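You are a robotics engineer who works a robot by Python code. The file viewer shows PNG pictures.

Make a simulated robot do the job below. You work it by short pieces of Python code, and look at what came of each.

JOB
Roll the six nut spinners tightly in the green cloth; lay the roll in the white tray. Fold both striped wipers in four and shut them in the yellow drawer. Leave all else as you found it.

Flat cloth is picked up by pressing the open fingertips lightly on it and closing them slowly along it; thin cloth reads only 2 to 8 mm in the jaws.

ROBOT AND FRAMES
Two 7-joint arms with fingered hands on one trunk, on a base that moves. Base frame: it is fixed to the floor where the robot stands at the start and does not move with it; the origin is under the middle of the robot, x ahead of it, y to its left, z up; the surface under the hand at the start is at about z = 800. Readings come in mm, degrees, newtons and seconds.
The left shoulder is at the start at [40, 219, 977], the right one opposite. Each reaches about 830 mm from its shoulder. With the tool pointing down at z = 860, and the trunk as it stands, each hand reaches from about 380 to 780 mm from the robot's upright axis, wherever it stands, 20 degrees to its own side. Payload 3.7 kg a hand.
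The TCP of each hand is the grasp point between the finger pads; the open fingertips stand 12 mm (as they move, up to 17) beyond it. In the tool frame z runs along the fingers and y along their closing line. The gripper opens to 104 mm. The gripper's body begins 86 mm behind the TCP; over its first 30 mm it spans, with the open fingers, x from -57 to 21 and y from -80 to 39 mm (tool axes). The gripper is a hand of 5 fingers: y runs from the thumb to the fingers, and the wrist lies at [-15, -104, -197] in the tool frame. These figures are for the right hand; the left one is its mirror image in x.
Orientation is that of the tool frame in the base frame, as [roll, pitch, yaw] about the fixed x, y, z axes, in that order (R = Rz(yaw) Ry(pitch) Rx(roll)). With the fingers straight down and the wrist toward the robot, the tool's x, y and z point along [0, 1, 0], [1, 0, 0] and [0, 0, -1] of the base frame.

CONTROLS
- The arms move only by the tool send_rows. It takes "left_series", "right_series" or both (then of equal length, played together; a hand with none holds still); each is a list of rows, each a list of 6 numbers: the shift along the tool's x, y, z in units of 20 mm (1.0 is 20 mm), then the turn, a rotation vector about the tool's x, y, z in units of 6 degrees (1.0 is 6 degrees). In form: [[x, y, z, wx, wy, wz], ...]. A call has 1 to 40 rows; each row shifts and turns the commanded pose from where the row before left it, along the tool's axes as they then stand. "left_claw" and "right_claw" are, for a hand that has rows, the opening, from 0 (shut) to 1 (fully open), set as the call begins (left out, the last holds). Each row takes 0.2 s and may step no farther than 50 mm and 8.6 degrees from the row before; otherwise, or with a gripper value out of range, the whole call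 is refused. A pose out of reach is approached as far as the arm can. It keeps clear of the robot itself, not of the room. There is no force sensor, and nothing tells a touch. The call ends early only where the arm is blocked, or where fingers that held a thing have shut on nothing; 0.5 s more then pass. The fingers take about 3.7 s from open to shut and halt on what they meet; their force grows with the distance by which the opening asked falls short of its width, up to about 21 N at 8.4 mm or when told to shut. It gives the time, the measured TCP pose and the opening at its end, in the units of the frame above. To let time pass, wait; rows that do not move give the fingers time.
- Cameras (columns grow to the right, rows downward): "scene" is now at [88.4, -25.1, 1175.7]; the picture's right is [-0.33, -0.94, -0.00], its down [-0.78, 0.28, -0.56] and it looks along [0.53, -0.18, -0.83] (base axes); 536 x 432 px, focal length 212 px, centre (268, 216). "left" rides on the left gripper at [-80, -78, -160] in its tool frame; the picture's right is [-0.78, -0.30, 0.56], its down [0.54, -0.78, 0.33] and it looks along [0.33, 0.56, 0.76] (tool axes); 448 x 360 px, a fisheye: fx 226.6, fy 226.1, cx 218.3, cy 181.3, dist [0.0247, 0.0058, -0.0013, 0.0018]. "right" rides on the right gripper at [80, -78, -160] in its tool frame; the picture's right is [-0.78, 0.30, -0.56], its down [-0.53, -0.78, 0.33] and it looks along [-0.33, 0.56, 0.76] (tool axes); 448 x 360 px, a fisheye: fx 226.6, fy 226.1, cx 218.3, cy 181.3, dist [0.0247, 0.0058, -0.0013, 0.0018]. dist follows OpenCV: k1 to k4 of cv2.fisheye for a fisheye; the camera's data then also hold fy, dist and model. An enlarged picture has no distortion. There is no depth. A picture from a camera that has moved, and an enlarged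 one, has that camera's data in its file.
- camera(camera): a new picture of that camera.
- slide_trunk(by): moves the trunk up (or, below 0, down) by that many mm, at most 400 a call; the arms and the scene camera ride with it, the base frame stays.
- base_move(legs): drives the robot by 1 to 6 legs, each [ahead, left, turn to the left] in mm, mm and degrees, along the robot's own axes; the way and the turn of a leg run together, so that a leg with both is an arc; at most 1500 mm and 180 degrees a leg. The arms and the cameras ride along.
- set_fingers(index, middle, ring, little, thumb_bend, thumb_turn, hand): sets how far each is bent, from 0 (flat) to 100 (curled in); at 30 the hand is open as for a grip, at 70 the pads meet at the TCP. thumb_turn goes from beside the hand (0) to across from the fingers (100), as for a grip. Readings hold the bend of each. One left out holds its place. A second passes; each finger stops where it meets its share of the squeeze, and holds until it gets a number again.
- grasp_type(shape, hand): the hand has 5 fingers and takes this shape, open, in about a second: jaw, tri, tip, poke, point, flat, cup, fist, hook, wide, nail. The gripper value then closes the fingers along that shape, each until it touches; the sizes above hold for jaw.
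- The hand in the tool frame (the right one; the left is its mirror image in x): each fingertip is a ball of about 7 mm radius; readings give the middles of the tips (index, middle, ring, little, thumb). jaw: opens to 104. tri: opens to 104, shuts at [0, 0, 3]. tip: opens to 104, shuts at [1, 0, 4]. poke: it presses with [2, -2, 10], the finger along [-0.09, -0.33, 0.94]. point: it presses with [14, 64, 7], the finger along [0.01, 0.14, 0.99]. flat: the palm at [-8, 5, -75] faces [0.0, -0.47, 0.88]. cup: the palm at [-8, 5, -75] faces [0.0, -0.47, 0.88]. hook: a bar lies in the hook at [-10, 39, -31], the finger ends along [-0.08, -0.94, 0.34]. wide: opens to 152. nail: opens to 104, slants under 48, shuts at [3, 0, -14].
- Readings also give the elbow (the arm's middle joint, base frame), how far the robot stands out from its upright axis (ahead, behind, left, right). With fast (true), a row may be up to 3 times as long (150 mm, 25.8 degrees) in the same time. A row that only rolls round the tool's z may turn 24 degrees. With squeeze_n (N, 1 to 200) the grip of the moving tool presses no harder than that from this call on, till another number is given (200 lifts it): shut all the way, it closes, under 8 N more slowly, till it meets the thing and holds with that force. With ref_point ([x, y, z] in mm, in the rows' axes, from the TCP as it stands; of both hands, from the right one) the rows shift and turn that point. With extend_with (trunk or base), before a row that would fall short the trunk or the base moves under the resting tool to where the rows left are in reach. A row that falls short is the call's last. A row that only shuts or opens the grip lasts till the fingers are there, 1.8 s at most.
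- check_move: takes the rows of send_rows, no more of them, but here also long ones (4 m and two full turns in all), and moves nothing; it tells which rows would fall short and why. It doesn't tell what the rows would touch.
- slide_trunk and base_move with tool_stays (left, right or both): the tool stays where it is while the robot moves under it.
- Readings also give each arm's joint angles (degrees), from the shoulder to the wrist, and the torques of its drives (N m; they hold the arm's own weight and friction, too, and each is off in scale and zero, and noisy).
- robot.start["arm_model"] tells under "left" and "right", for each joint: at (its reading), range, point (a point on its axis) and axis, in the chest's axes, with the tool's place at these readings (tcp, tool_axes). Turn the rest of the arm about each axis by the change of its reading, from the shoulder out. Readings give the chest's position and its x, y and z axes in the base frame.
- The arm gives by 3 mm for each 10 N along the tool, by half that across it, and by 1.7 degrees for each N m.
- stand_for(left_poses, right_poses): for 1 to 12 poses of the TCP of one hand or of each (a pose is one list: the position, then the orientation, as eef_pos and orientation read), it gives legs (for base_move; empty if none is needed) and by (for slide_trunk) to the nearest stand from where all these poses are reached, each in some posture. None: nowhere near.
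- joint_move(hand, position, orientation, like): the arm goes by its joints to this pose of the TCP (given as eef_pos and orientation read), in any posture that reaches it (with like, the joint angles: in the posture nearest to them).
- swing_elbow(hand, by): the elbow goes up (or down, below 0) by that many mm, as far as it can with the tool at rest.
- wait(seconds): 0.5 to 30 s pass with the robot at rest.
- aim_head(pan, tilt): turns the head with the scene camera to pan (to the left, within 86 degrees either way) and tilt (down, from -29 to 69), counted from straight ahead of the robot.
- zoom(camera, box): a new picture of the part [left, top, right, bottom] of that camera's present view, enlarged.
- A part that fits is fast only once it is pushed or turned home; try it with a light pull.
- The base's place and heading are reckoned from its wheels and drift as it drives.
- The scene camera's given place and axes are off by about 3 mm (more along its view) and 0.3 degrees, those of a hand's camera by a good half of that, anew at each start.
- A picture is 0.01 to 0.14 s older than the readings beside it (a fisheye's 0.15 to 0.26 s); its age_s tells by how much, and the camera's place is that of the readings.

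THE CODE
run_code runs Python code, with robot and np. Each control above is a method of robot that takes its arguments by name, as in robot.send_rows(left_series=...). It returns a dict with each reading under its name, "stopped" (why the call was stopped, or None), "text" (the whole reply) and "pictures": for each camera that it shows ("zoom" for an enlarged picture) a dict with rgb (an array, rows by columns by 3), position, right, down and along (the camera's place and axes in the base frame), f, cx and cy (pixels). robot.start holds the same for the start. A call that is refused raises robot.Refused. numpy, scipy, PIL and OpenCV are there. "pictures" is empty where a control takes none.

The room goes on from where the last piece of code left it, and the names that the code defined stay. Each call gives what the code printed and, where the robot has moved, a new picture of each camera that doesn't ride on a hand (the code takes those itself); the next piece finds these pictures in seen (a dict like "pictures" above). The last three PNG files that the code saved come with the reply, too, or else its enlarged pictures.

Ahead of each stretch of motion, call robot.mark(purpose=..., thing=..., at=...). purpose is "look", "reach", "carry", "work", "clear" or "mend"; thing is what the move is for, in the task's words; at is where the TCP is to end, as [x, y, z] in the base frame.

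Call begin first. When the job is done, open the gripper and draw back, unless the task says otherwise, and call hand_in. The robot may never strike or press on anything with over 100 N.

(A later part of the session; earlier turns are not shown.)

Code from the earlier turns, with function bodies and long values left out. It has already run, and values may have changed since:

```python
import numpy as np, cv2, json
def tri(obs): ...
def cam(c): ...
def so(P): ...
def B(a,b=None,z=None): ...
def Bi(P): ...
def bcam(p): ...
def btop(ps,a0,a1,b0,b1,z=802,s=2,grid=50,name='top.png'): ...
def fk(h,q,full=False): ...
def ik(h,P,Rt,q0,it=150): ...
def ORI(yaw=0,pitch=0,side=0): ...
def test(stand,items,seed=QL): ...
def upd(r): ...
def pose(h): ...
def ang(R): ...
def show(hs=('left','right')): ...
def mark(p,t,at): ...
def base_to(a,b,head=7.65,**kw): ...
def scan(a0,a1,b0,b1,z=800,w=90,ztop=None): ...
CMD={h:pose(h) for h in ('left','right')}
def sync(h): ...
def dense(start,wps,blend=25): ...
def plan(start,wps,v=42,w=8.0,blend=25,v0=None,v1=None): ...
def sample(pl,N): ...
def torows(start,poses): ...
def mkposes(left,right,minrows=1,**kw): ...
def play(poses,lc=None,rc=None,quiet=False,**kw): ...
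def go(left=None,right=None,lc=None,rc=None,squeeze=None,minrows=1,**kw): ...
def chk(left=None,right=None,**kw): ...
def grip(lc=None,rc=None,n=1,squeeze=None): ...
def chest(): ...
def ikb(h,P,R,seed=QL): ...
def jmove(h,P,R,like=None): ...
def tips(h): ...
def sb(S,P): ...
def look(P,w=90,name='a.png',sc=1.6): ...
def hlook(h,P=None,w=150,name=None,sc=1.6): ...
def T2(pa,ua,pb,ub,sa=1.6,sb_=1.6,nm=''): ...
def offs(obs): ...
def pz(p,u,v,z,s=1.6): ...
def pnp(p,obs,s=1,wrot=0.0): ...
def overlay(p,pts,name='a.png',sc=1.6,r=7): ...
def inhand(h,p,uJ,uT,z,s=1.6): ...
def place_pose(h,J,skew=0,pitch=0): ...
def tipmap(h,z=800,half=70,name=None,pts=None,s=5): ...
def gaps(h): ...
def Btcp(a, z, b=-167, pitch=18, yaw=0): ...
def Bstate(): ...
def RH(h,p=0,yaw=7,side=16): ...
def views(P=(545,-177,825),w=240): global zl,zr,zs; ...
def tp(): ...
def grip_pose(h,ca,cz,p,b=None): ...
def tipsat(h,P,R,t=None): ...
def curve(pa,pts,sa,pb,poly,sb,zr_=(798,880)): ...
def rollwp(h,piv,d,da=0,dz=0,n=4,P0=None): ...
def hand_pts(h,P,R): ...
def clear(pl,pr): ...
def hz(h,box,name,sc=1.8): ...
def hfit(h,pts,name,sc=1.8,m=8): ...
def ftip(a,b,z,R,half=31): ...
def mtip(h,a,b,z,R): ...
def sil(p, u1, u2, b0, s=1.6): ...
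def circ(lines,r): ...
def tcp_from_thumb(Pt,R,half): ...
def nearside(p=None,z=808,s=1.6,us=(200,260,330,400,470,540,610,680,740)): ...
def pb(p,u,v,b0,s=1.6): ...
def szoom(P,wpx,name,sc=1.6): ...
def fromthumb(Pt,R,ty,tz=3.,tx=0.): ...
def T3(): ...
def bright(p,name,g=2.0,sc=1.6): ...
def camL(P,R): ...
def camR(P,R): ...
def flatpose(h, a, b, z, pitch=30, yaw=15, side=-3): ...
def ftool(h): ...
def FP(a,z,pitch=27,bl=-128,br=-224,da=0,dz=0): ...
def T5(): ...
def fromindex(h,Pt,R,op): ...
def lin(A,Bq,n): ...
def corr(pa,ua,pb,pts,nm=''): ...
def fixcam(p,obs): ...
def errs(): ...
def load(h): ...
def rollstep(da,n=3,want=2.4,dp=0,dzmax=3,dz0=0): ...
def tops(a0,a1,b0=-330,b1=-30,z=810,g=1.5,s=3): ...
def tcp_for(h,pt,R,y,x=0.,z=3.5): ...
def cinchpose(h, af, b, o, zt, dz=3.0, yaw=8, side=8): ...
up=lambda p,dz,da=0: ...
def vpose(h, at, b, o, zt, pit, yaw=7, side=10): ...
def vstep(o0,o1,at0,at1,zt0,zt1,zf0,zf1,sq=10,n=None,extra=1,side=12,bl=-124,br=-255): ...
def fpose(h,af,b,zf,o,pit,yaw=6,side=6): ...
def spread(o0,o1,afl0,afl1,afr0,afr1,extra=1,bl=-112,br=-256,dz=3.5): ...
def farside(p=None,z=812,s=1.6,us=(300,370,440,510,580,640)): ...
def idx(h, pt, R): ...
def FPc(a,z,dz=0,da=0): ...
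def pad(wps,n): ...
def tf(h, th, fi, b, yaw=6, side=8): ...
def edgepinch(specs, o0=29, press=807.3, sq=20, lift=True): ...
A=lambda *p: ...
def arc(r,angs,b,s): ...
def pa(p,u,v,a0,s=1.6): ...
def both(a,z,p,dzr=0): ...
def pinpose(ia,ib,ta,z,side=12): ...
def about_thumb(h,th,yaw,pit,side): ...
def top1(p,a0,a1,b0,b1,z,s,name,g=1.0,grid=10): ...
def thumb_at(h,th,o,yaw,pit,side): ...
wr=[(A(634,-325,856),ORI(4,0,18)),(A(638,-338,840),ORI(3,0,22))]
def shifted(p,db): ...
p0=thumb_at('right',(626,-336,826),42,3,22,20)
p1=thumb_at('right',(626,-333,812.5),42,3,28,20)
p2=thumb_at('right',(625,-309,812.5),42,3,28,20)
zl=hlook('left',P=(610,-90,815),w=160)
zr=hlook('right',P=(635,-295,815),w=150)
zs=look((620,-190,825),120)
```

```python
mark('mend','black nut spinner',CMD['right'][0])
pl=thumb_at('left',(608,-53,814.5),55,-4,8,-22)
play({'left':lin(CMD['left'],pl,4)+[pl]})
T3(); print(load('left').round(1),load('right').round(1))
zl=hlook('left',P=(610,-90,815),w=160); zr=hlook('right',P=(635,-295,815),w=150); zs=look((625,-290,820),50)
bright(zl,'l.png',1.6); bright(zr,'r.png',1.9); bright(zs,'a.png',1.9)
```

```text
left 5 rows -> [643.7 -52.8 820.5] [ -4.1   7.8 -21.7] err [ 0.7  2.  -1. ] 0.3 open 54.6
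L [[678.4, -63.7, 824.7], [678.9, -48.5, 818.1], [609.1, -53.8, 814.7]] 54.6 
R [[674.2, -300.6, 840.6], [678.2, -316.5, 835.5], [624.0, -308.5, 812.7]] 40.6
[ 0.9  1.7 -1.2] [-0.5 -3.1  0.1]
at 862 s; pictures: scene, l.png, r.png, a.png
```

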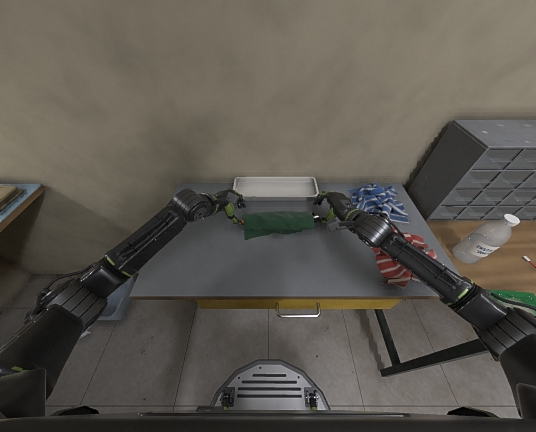

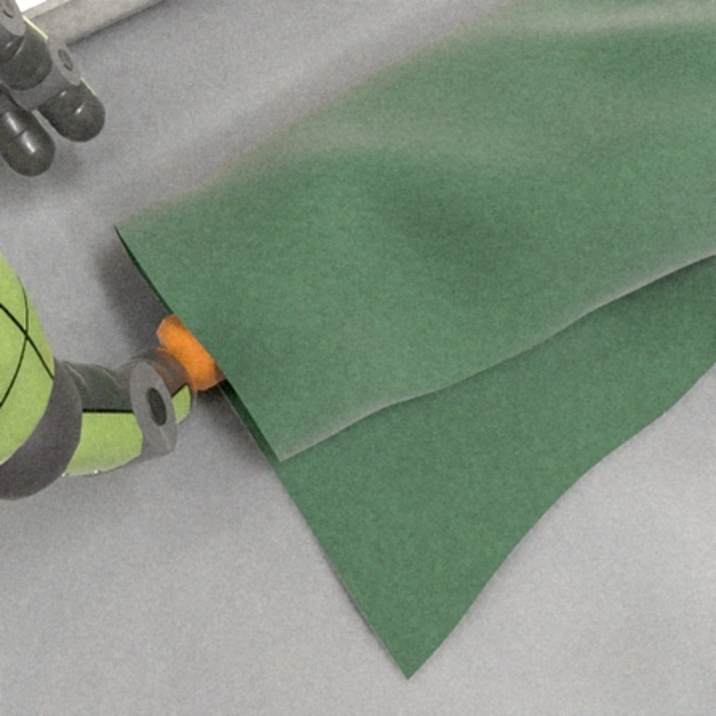

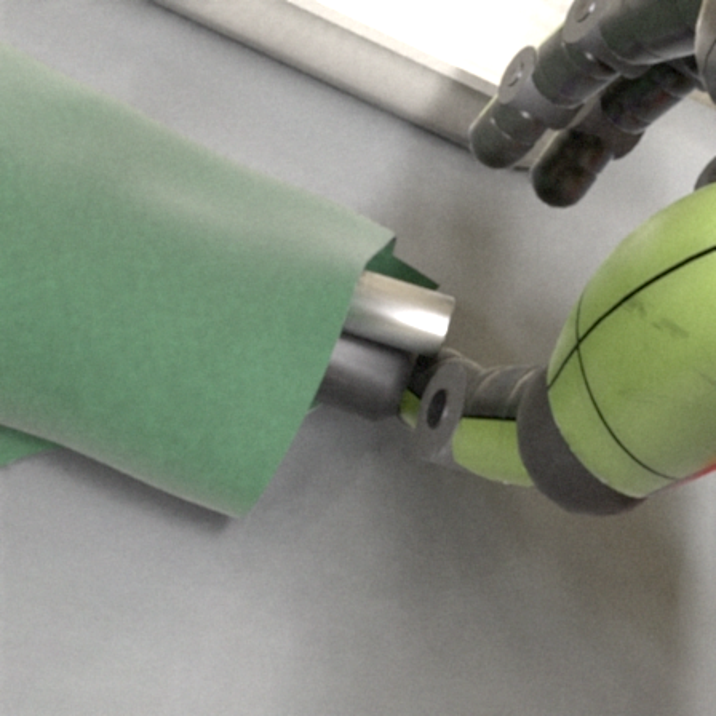

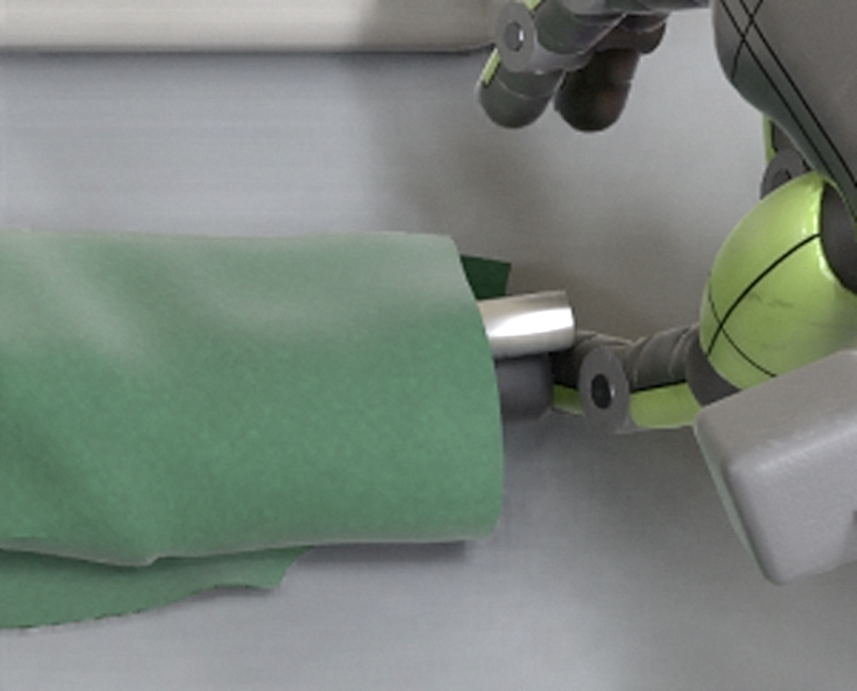

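```python
Ps=T2(shifted(zr,-9),(447,324),zs,(571,320),nm='socket')
a_=float(np.clip(Ps[0]+1.4,620,632)); z_=float(np.clip(Ps[2]-3,826,832))
p0=thumb_at('right',(a_,-320,818),42,3,28,20); p1=thumb_at('right',(a_,-319,z_+1),42,3,28,20); p2=thumb_at('right',(a_-1,-296,z_+1),42,3,28,20)
mark('mend','nut spinner',p2[0])
play({'right':lin(CMD['right'],p0,2)+lin(p0,p1,2)+lin(p1,p2,5)+[p2]})
T3(); print(load('left').round(1),load('right').round(1))
zl=hlook('left',P=(610,-90,815),w=160); zr=hlook('right',P=(635,-285,815),w=150); zs=look((620,-190,825),120)
bright(zl,'l.png',1.6); bright(zr,'r.png',1.9); bright(zs,'a.png',1.9)
```

```text
socket [ 620.6 -313.7  834.7] [0.1 0.1]
right 10 rows -> [ 643.9 -296.3  848.6] [ 3.  28.  20.1] err [-2.1 -0.6  0.4] 0.1 open 41.0
L [[678.2, -66.5, 824.9], [678.7, -51.4, 818.2], [609.1, -55.7, 814.0]] 55.0 
R [[669.2, -285.3, 861.0], [673.1, -301.1, 855.8], [620.2, -296.2, 832.8]] 41.0
[ 0.7 -1.3 -1.1] [-1.6 -0.7  0.2]
at 865 s; pictures: scene, l.png, r.png, a.png
```

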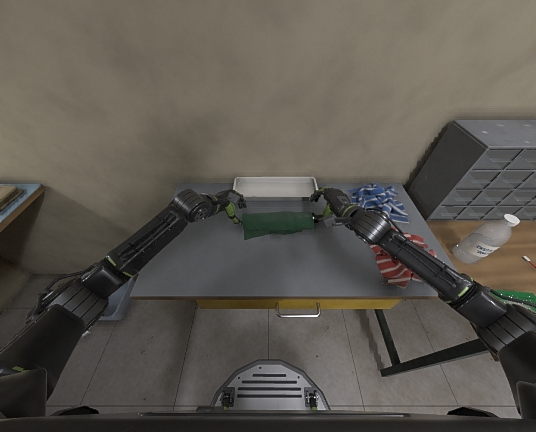

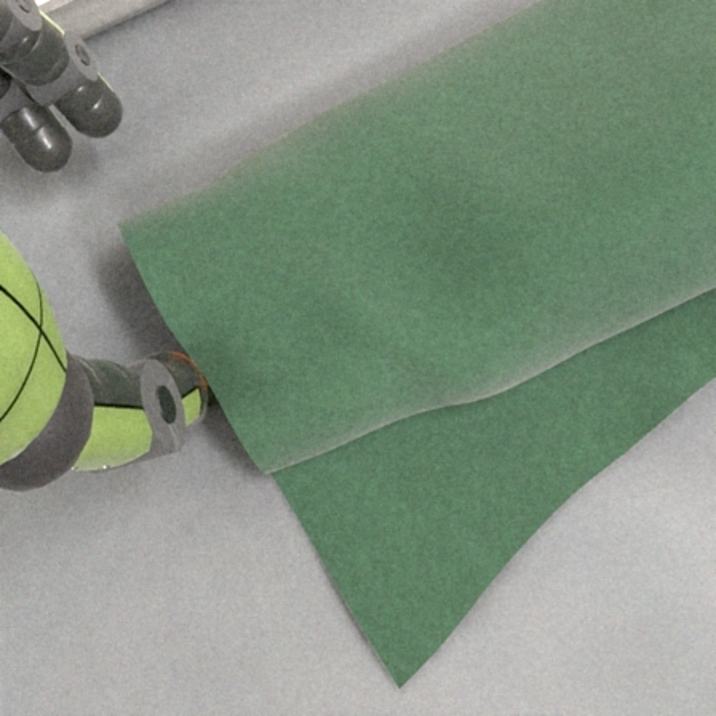

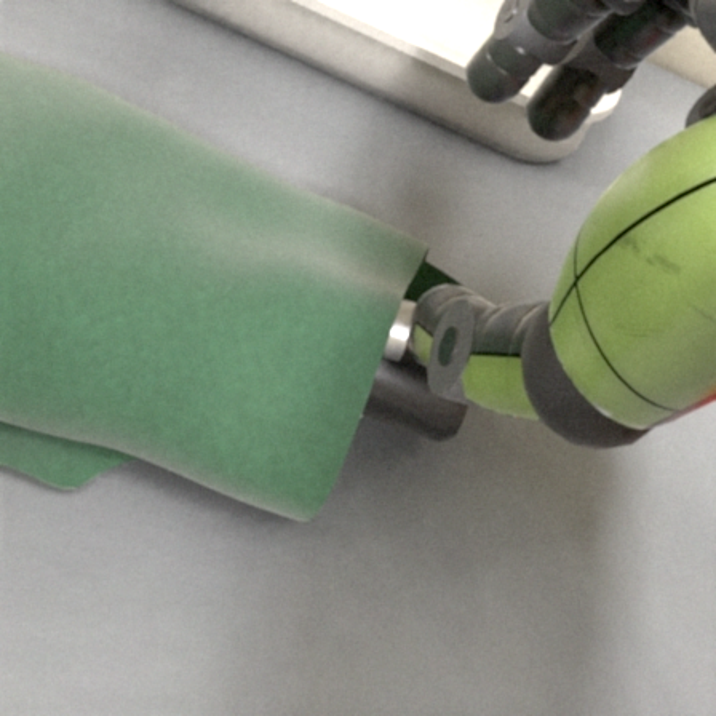

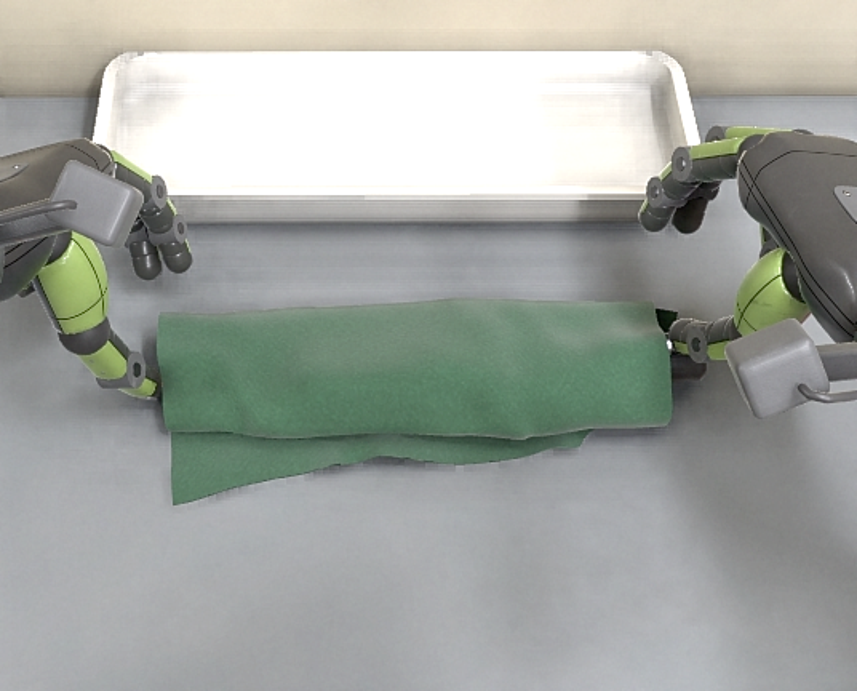

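```python
Pb=T2(shifted(zr,-9),(460,420),zs,(704,367),nm='black')
a_=float(np.clip(Pb[0]+1.4,612,632)); b_=float(Pb[1]+8.5)
p0=thumb_at('right',(a_,b_-13,831),42,3,28,20); p1=thumb_at('right',(a_,b_-11,812.5),42,3,28,20); p2=thumb_at('right',(a_,-302,812.5),42,3,28,20)
pr=lin(CMD['right'],p0,3)+lin(p0,p1,3)+lin(p1,p2,5)+[p2]
l0=thumb_at('left',(606,-42,818),55,-4,8,-22); l1=thumb_at('left',(596,-48,852),65,-5,5,-18); l2=(A(617,-112,858),ORI(-6,0,-12))
pl=lin(CMD['left'],l0,2)+lin(l0,l1,3)+lin(l1,l2,6)+[l2]
mark('mend','black nut spinner',p2[0])
play({'left':pl,'right':pr},lc=84)
T3(); print(load('left').round(1),load('right').round(1))
zl=hlook('left',P=(620,-150,815),w=280); zr=hlook('right',P=(635,-285,815),w=150); zs=look((620,-190,825),120)
bright(zl,'l.png',1.6); bright(zr,'r.png',1.9); bright(zs,'a.png',1.9)
```

```text
black [ 608.  -313.7  827.1] [0.1 0.1]
left 12 rows -> [ 616.9 -112.3  856.8] [ -5.9  -0.3 -12. ] err [-0.1 -0.3 -1.2] 0.3 open 82.7
right 12 rows -> [ 634.6 -302.   828.3] [ 2.9 28.  20.1] err [-2.5 -0.3  0.3] 0.1 open 41.0
L [[663.9, -125.4, 854.6], [665.9, -109.5, 851.5], [568.0, -107.5, 854.1]] 82.7 
R [[659.8, -291.1, 840.7], [663.8, -306.9, 835.5], [610.9, -301.9, 812.5]] 41.0
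[ 0.1 -0.6 -1.4] [-2.  -0.4  0.1]
at 868 s; pictures: scene, l.png, r.png, a.png
```

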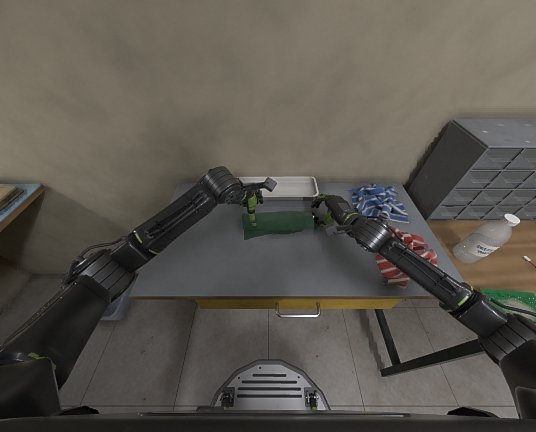

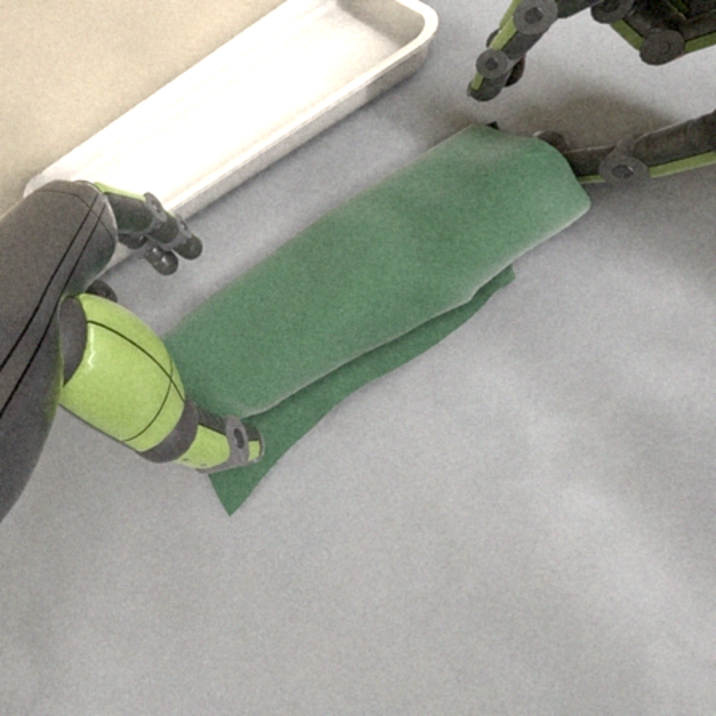

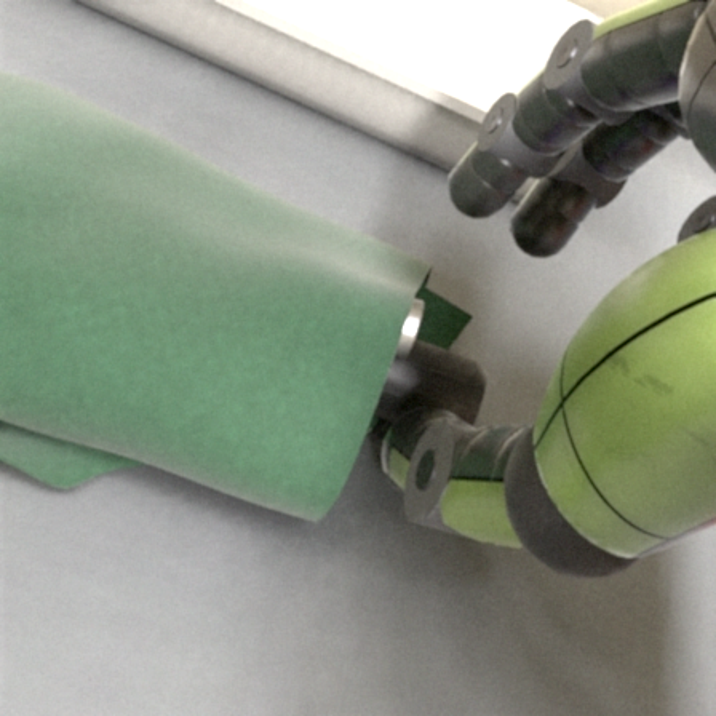

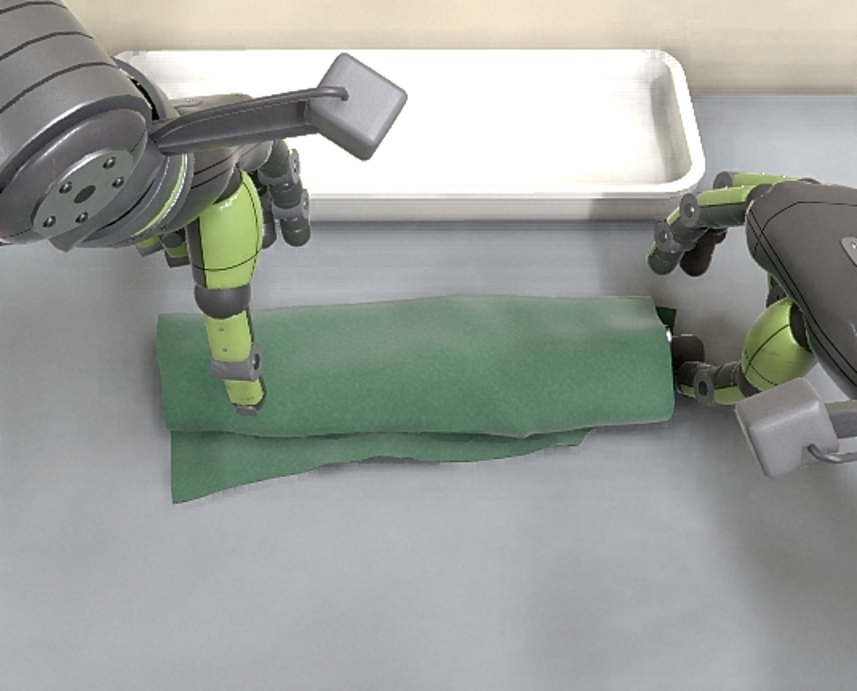

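```python
zr=hlook('right',P=(630,-305,812),w=75); zs=look((630,-312,812),36)
bright(zr,'r.png',2.4); bright(zs,'a.png',2.4)
for z in (811,814): 
    print(z)
top1(shifted(zr,-9),590,670,-350,-270,812,8,'t1.png',g=2.4)
```

```text
811
814
at 868 s; pictures: r.png, a.png, t1.png
```

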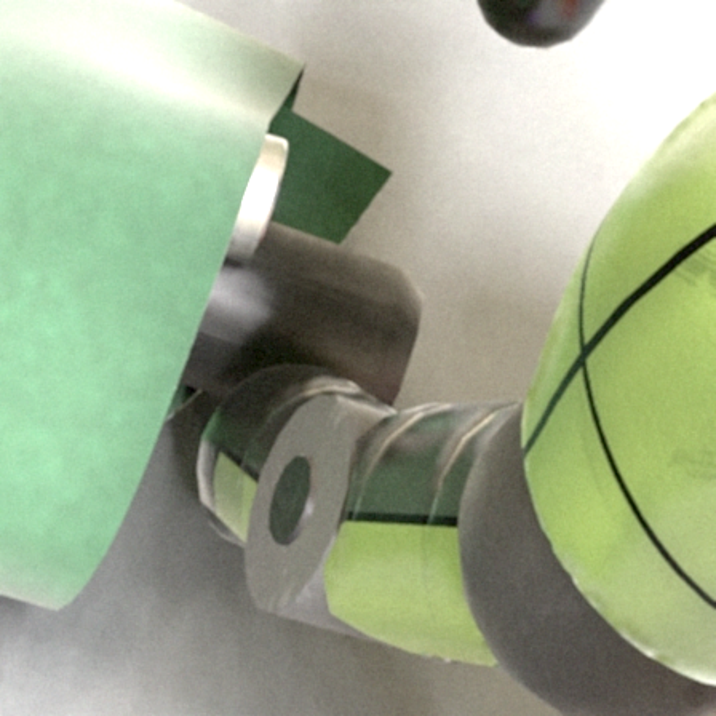

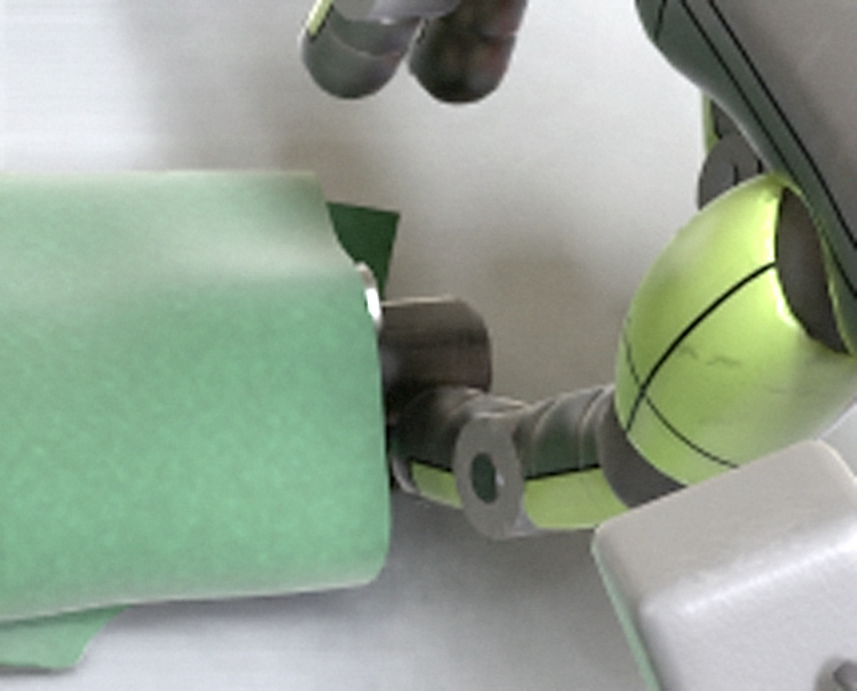

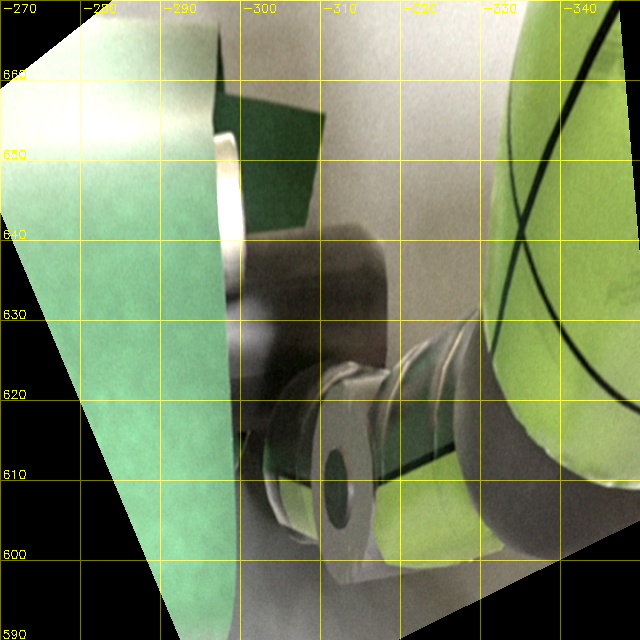

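```python
p0=thumb_at('right',(613,-320,813),42,3,28,20); p1=thumb_at('right',(629.5,-321,813),42,3,28,20); p2=thumb_at('right',(629,-300,813),42,3,28,20)
pr=lin(CMD['right'],p0,2)+lin(p0,p1,2)+[p1]+lin(p1,p2,5)+[p2]
mark('mend','black nut spinner',p2[0])
play({'right':pr})
T3(); print(load('right').round(1))
zl=hlook('left',P=(620,-150,815),w=280); zr=hlook('right',P=(635,-285,815),w=150); zs=look((620,-190,825),120)
bright(zl,'l.png',1.6); bright(zr,'r.png',1.9); bright(zs,'a.png',1.9)
```

```text
right 11 rows -> [ 651.9 -301.   828.8] [ 3.  28.  20.1] err [-2.1 -1.3  0.3] 0.1 open 41.0
L [[663.8, -125.5, 854.5], [665.7, -109.6, 851.4], [567.9, -107.6, 854.0]] 82.7 
R [[677.2, -290.0, 841.2], [681.2, -305.8, 836.0], [628.2, -300.9, 813.0]] 41.0
[-1.6 -1.4  0.1]
at 870 s; pictures: scene, l.png, r.png, a.png
```

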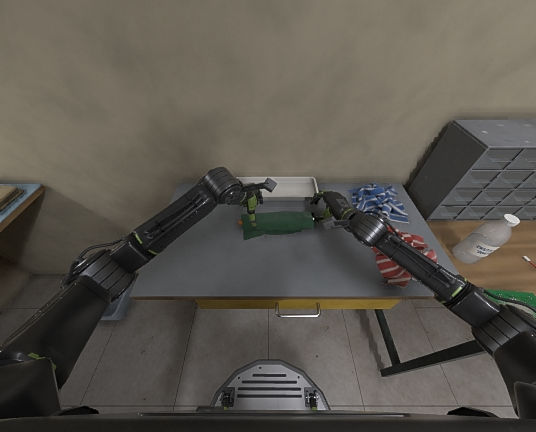

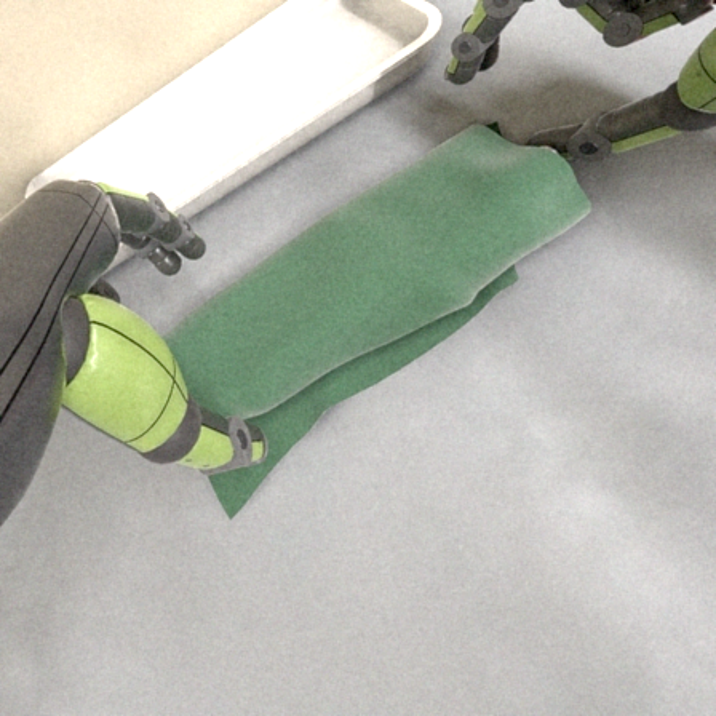

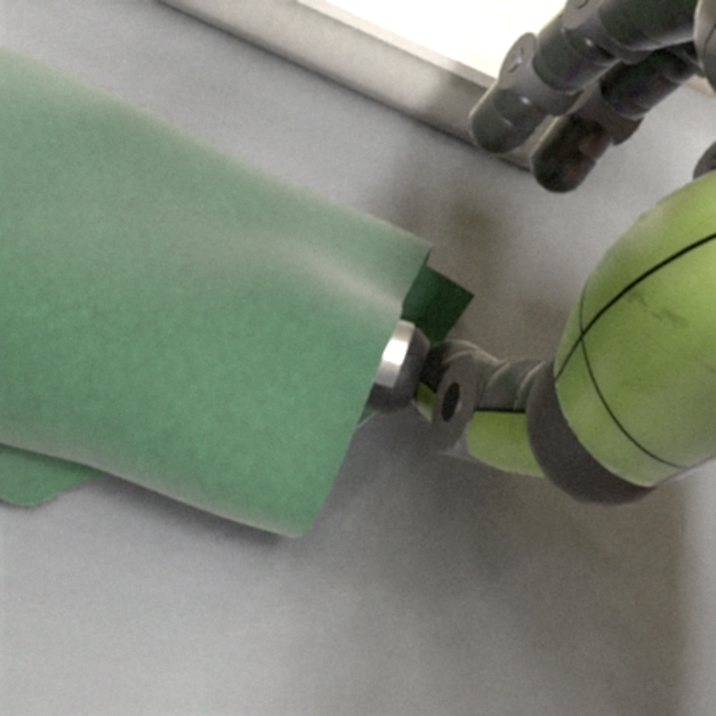

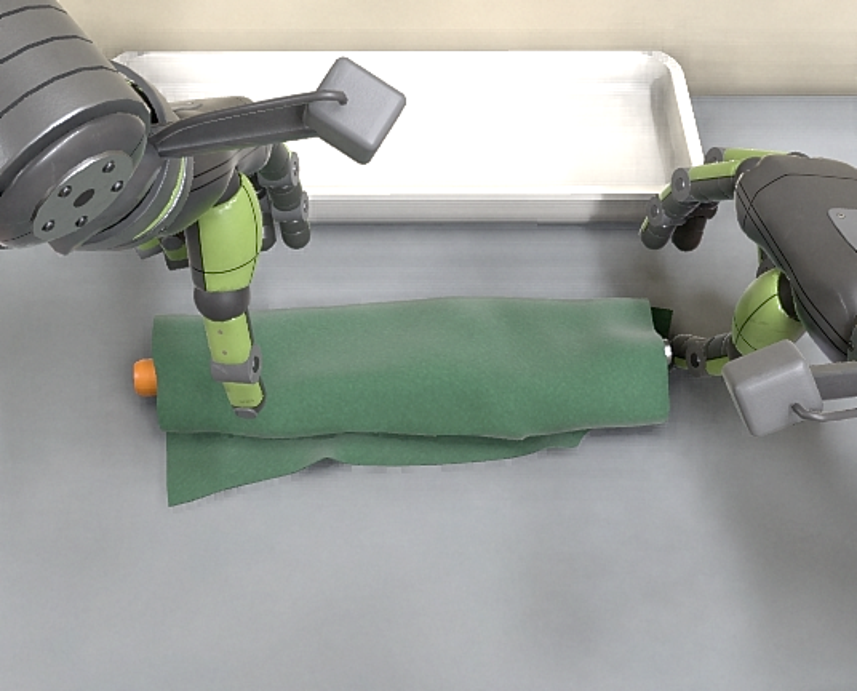

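```python
mark('reach','green cloth roll',(622,-250,852))
p0=thumb_at('right',(627,-310,817),45,3,28,20); 
wr=[p0,(A(640,-305,862),ORI(4,18,17)),(A(624,-250,854),ORI(6,0,12))]
go(right=wr,rc=88,minrows=10)
T3()
zl=hlook('left',P=(620,-170,815),w=280); zr=hlook('right',P=(625,-190,815),w=280); zs=look((620,-180,825),120)
tops(530,700,-330,-30,z=816,s=3)
```

```text
right 10 rows -> [ 622.5 -251.   853.3] [ 5.9 -0.2 11.8] err [-1.5 -1.  -0.7] 0.3 open 90.1
L [[663.8, -125.1, 854.5], [665.7, -109.2, 851.4], [567.8, -107.1, 854.0]] 82.7 
R [[671.9, -236.0, 850.0], [673.9, -253.8, 847.2], [571.5, -255.8, 850.5]] 90.1
at 873 s; pictures: scene, t1.png, t2.png, t3.png
```

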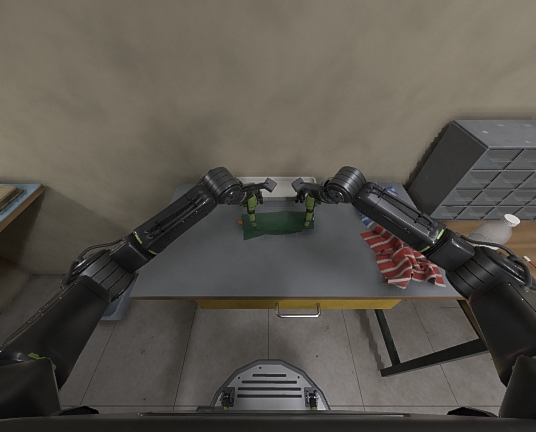

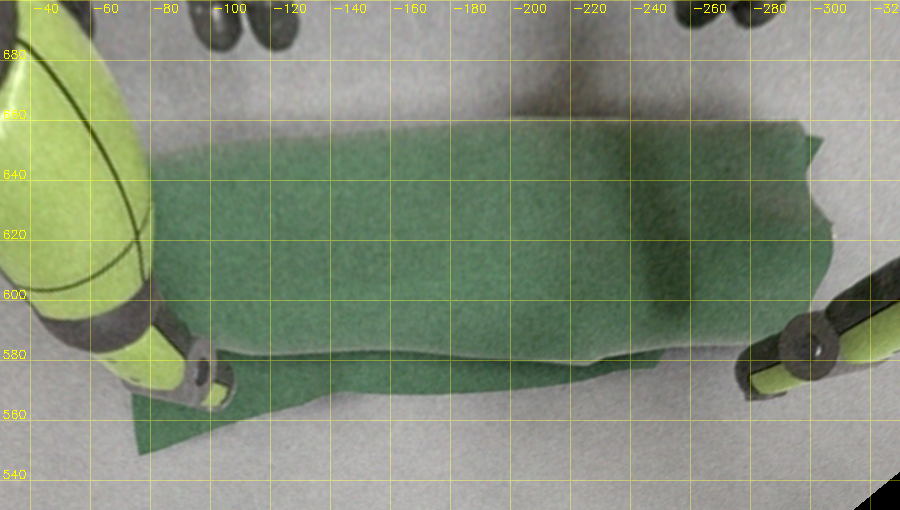

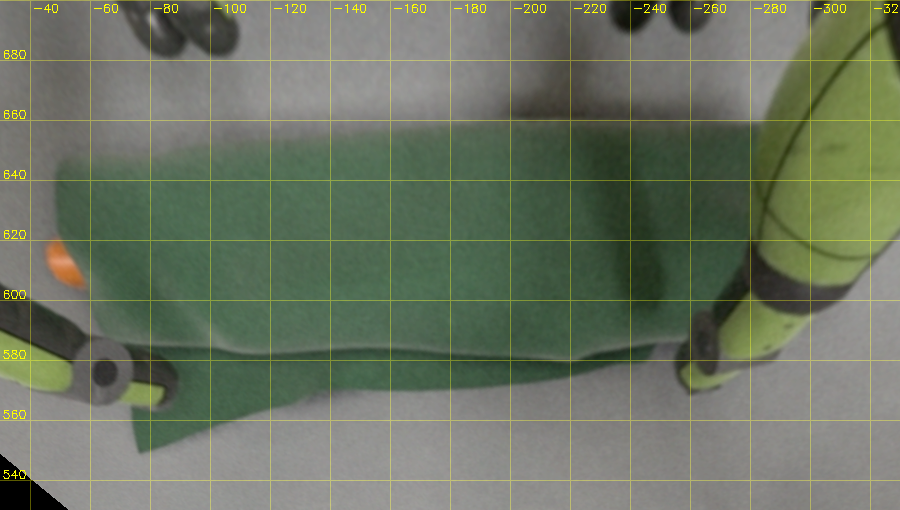

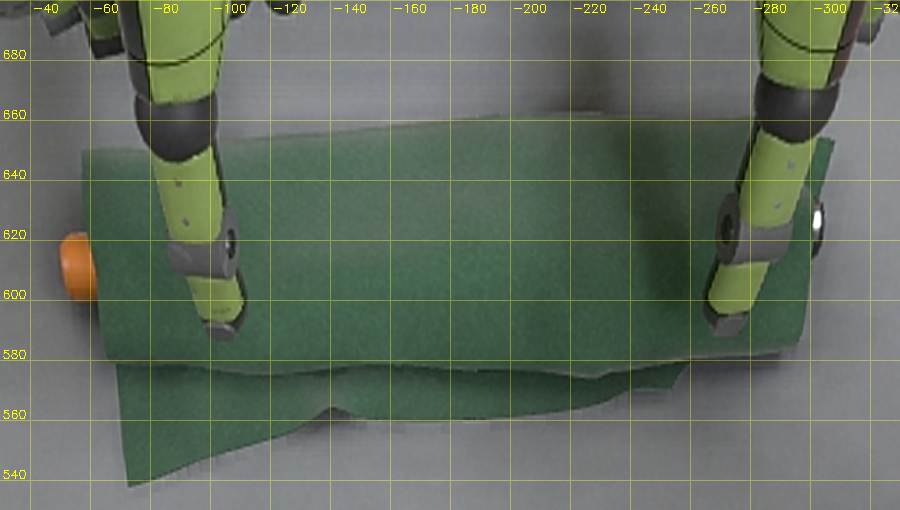

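```python
mark('reach','green cloth roll',(620,-180,813))
pL,oL=tf('left',(569,811.5),(663,810),-113,6,12); pR,oR=tf('right',(570,810),(674,810.5),-244,6,12)
print(oL,oR,clear(pL,pR))
play({'left':lin(CMD['left'],pL,5)+[pL],'right':lin(CMD['right'],pR,5)+[pR]},lc=oL,rc=oR,quiet=True)
T3(); print(load('left').round(1),load('right').round(1))
mark('work','green cloth roll',(620,-180,813))
play({'left':[pL]*9,'right':[pR]*9},lc=30,rc=38,squeeze_n=9,quiet=True)
T3(); print(load('left').round(1),load('right').round(1))
views(A(618,-180,820),260)
```

```text
78.51196732331475 88.50120191613172 5.304272987947563
L [[661.6, -125.5, 810.5], [662.7, -109.0, 808.1], [569.5, -107.6, 810.4]] 81.1 
R [[671.0, -230.0, 811.2], [671.5, -248.1, 807.6], [569.1, -250.0, 809.7]] 88.5
[ 0.3  0.2 -0.2] [-2.  -0.5 -0.5]
L [[640.2, -123.8, 811.4], [634.7, -105.6, 808.0], [591.4, -109.7, 810.6]] 32.4 
R [[645.2, -233.3, 812.0], [647.0, -250.4, 809.0], [593.0, -247.8, 810.3]] 33.9
[-0.2  0.3 -0.5] [-1.2 -1.   1.1]
at 878 s; pictures: scene, l.png, r.png, a.png
```

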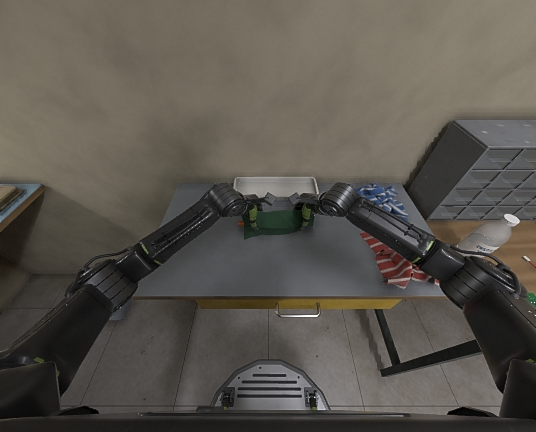

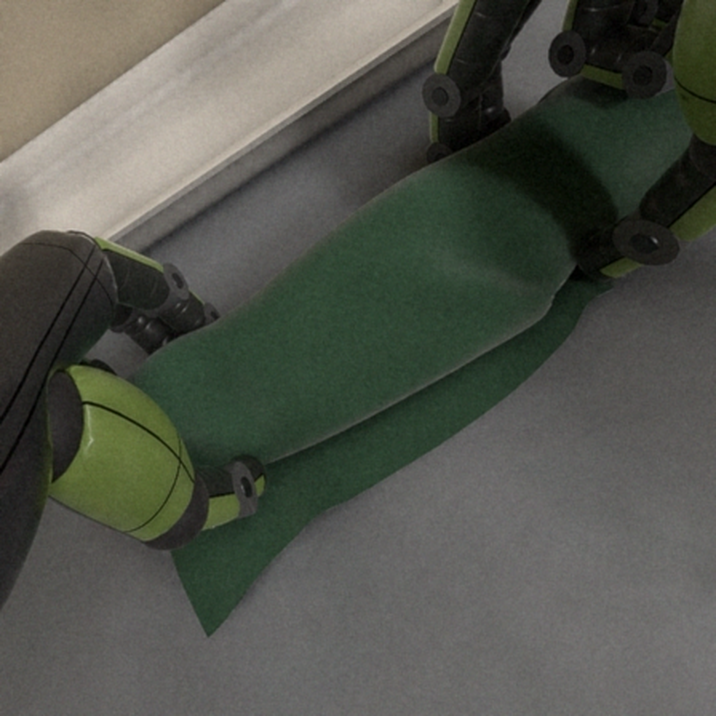

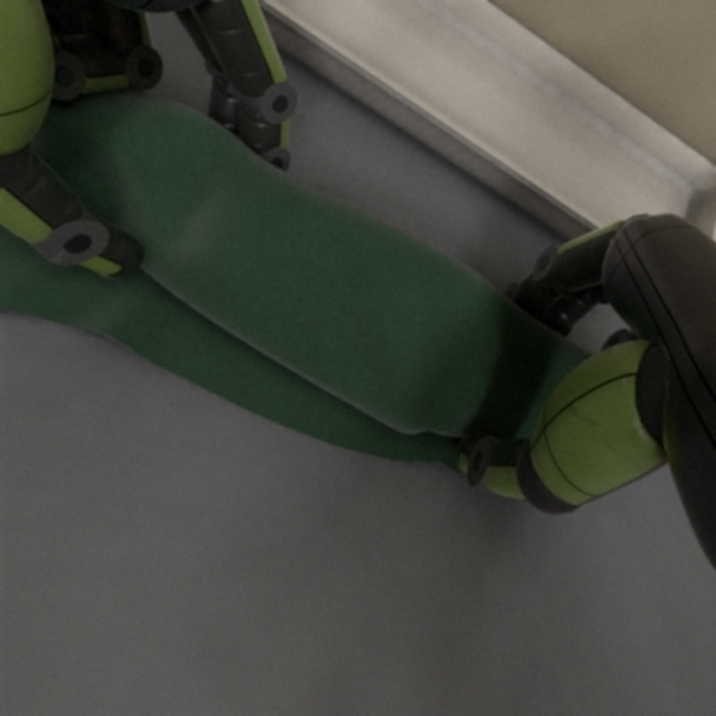

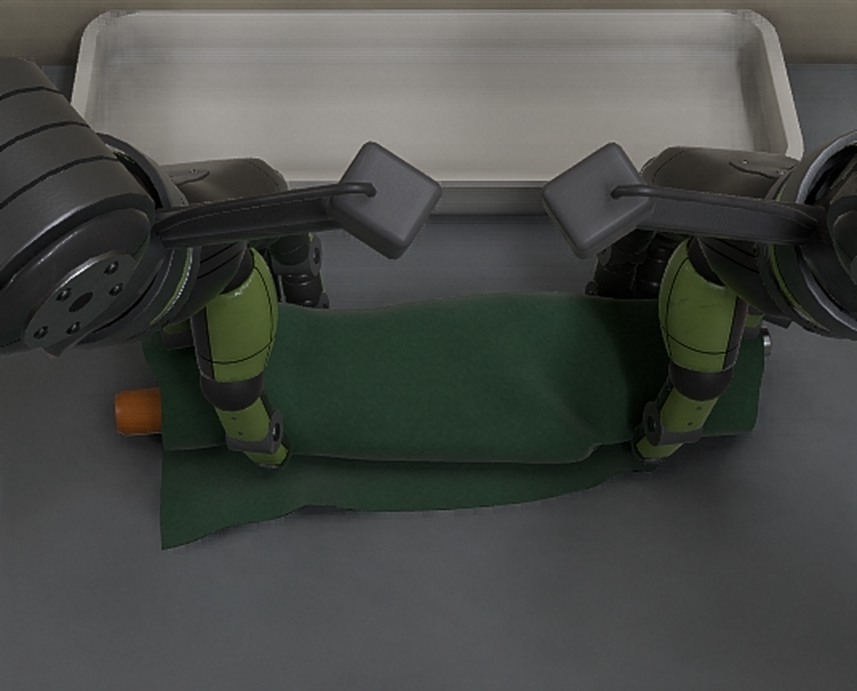

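```python
play({'left':[pL]*6,'right':[pR]*6},lc=10,rc=10,squeeze_n=9,quiet=True)
T3(); print(load('left').round(1),load('right').round(1))
views(A(618,-180,820),260)
```

```text
L [[636.5, -122.8, 811.5], [633.0, -106.9, 810.0], [593.5, -110.4, 812.5]] 29.2 
R [[640.6, -234.3, 811.5], [640.4, -252.3, 809.7], [600.3, -247.0, 811.9]] 31.6
[-0.2 -0.1  0.4] [-1.6 -0.7  0.3]
at 880 s; pictures: scene, l.png, r.png, a.png
```

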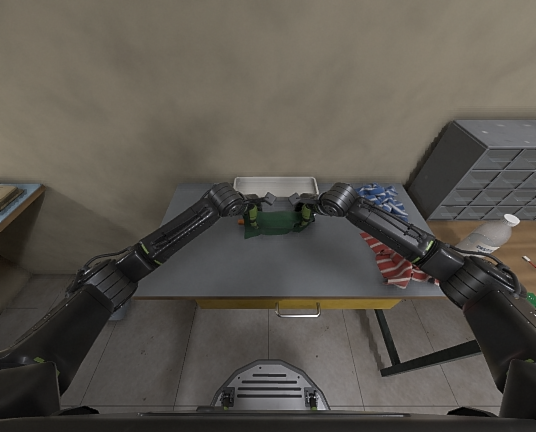

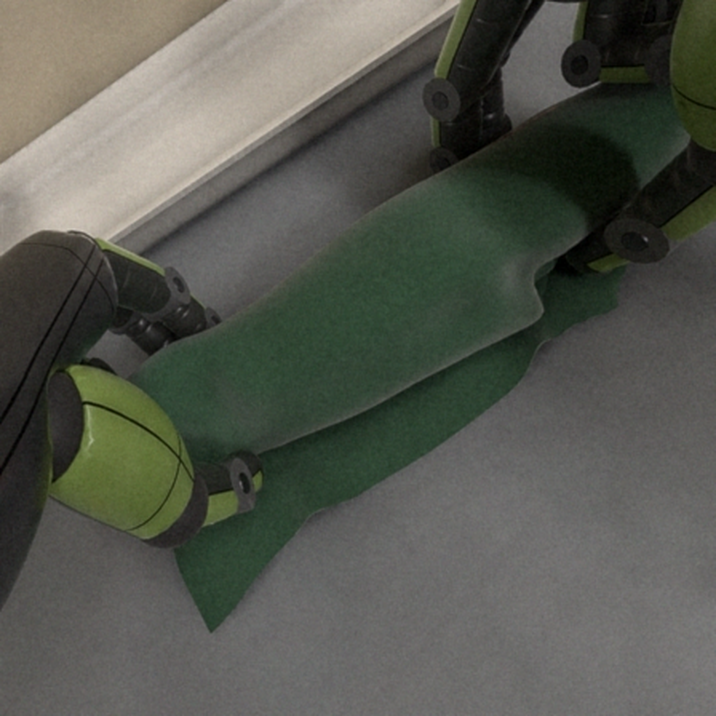

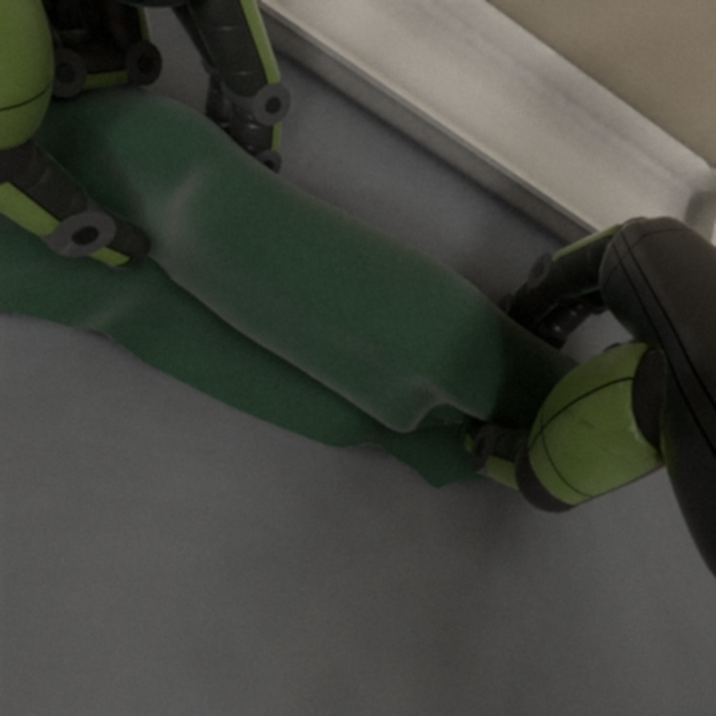

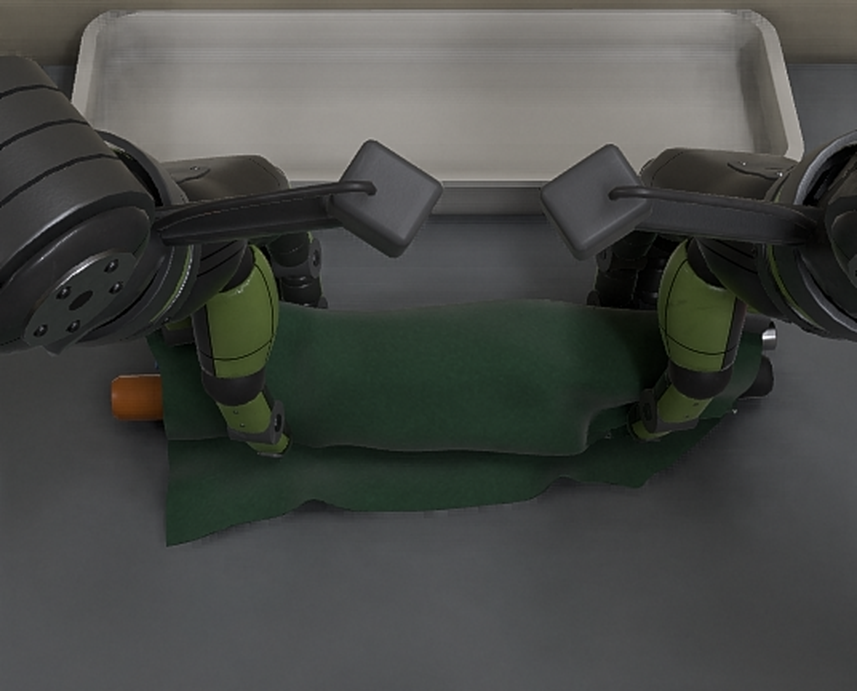

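```python
mark('carry','green cloth roll',(775,-178,818))
play({'left':lin(CMD['left'],up(CMD['left'],25,4),5),'right':lin(CMD['right'],up(CMD['right'],25,0),5)},quiet=True)
T3(); print(load('left').round(1),load('right').round(1))
views(A(618,-180,835),260)
bright(zl,'l.png',1.6); bright(zr,'r.png',1.9); bright(zs,'a.png',1.9)
```

```text
L [[636.0, -123.8, 835.1], [634.4, -106.6, 832.8], [604.8, -112.7, 835.8]] 19.5 
R [[635.1, -235.7, 836.8], [629.9, -252.8, 835.3], [603.5, -248.4, 835.5]] 16.8
[ 0.4 -0.5 -1.6] [-1.1 -1.3  0. ]
at 882 s; pictures: scene, l.png, r.png, a.png
```

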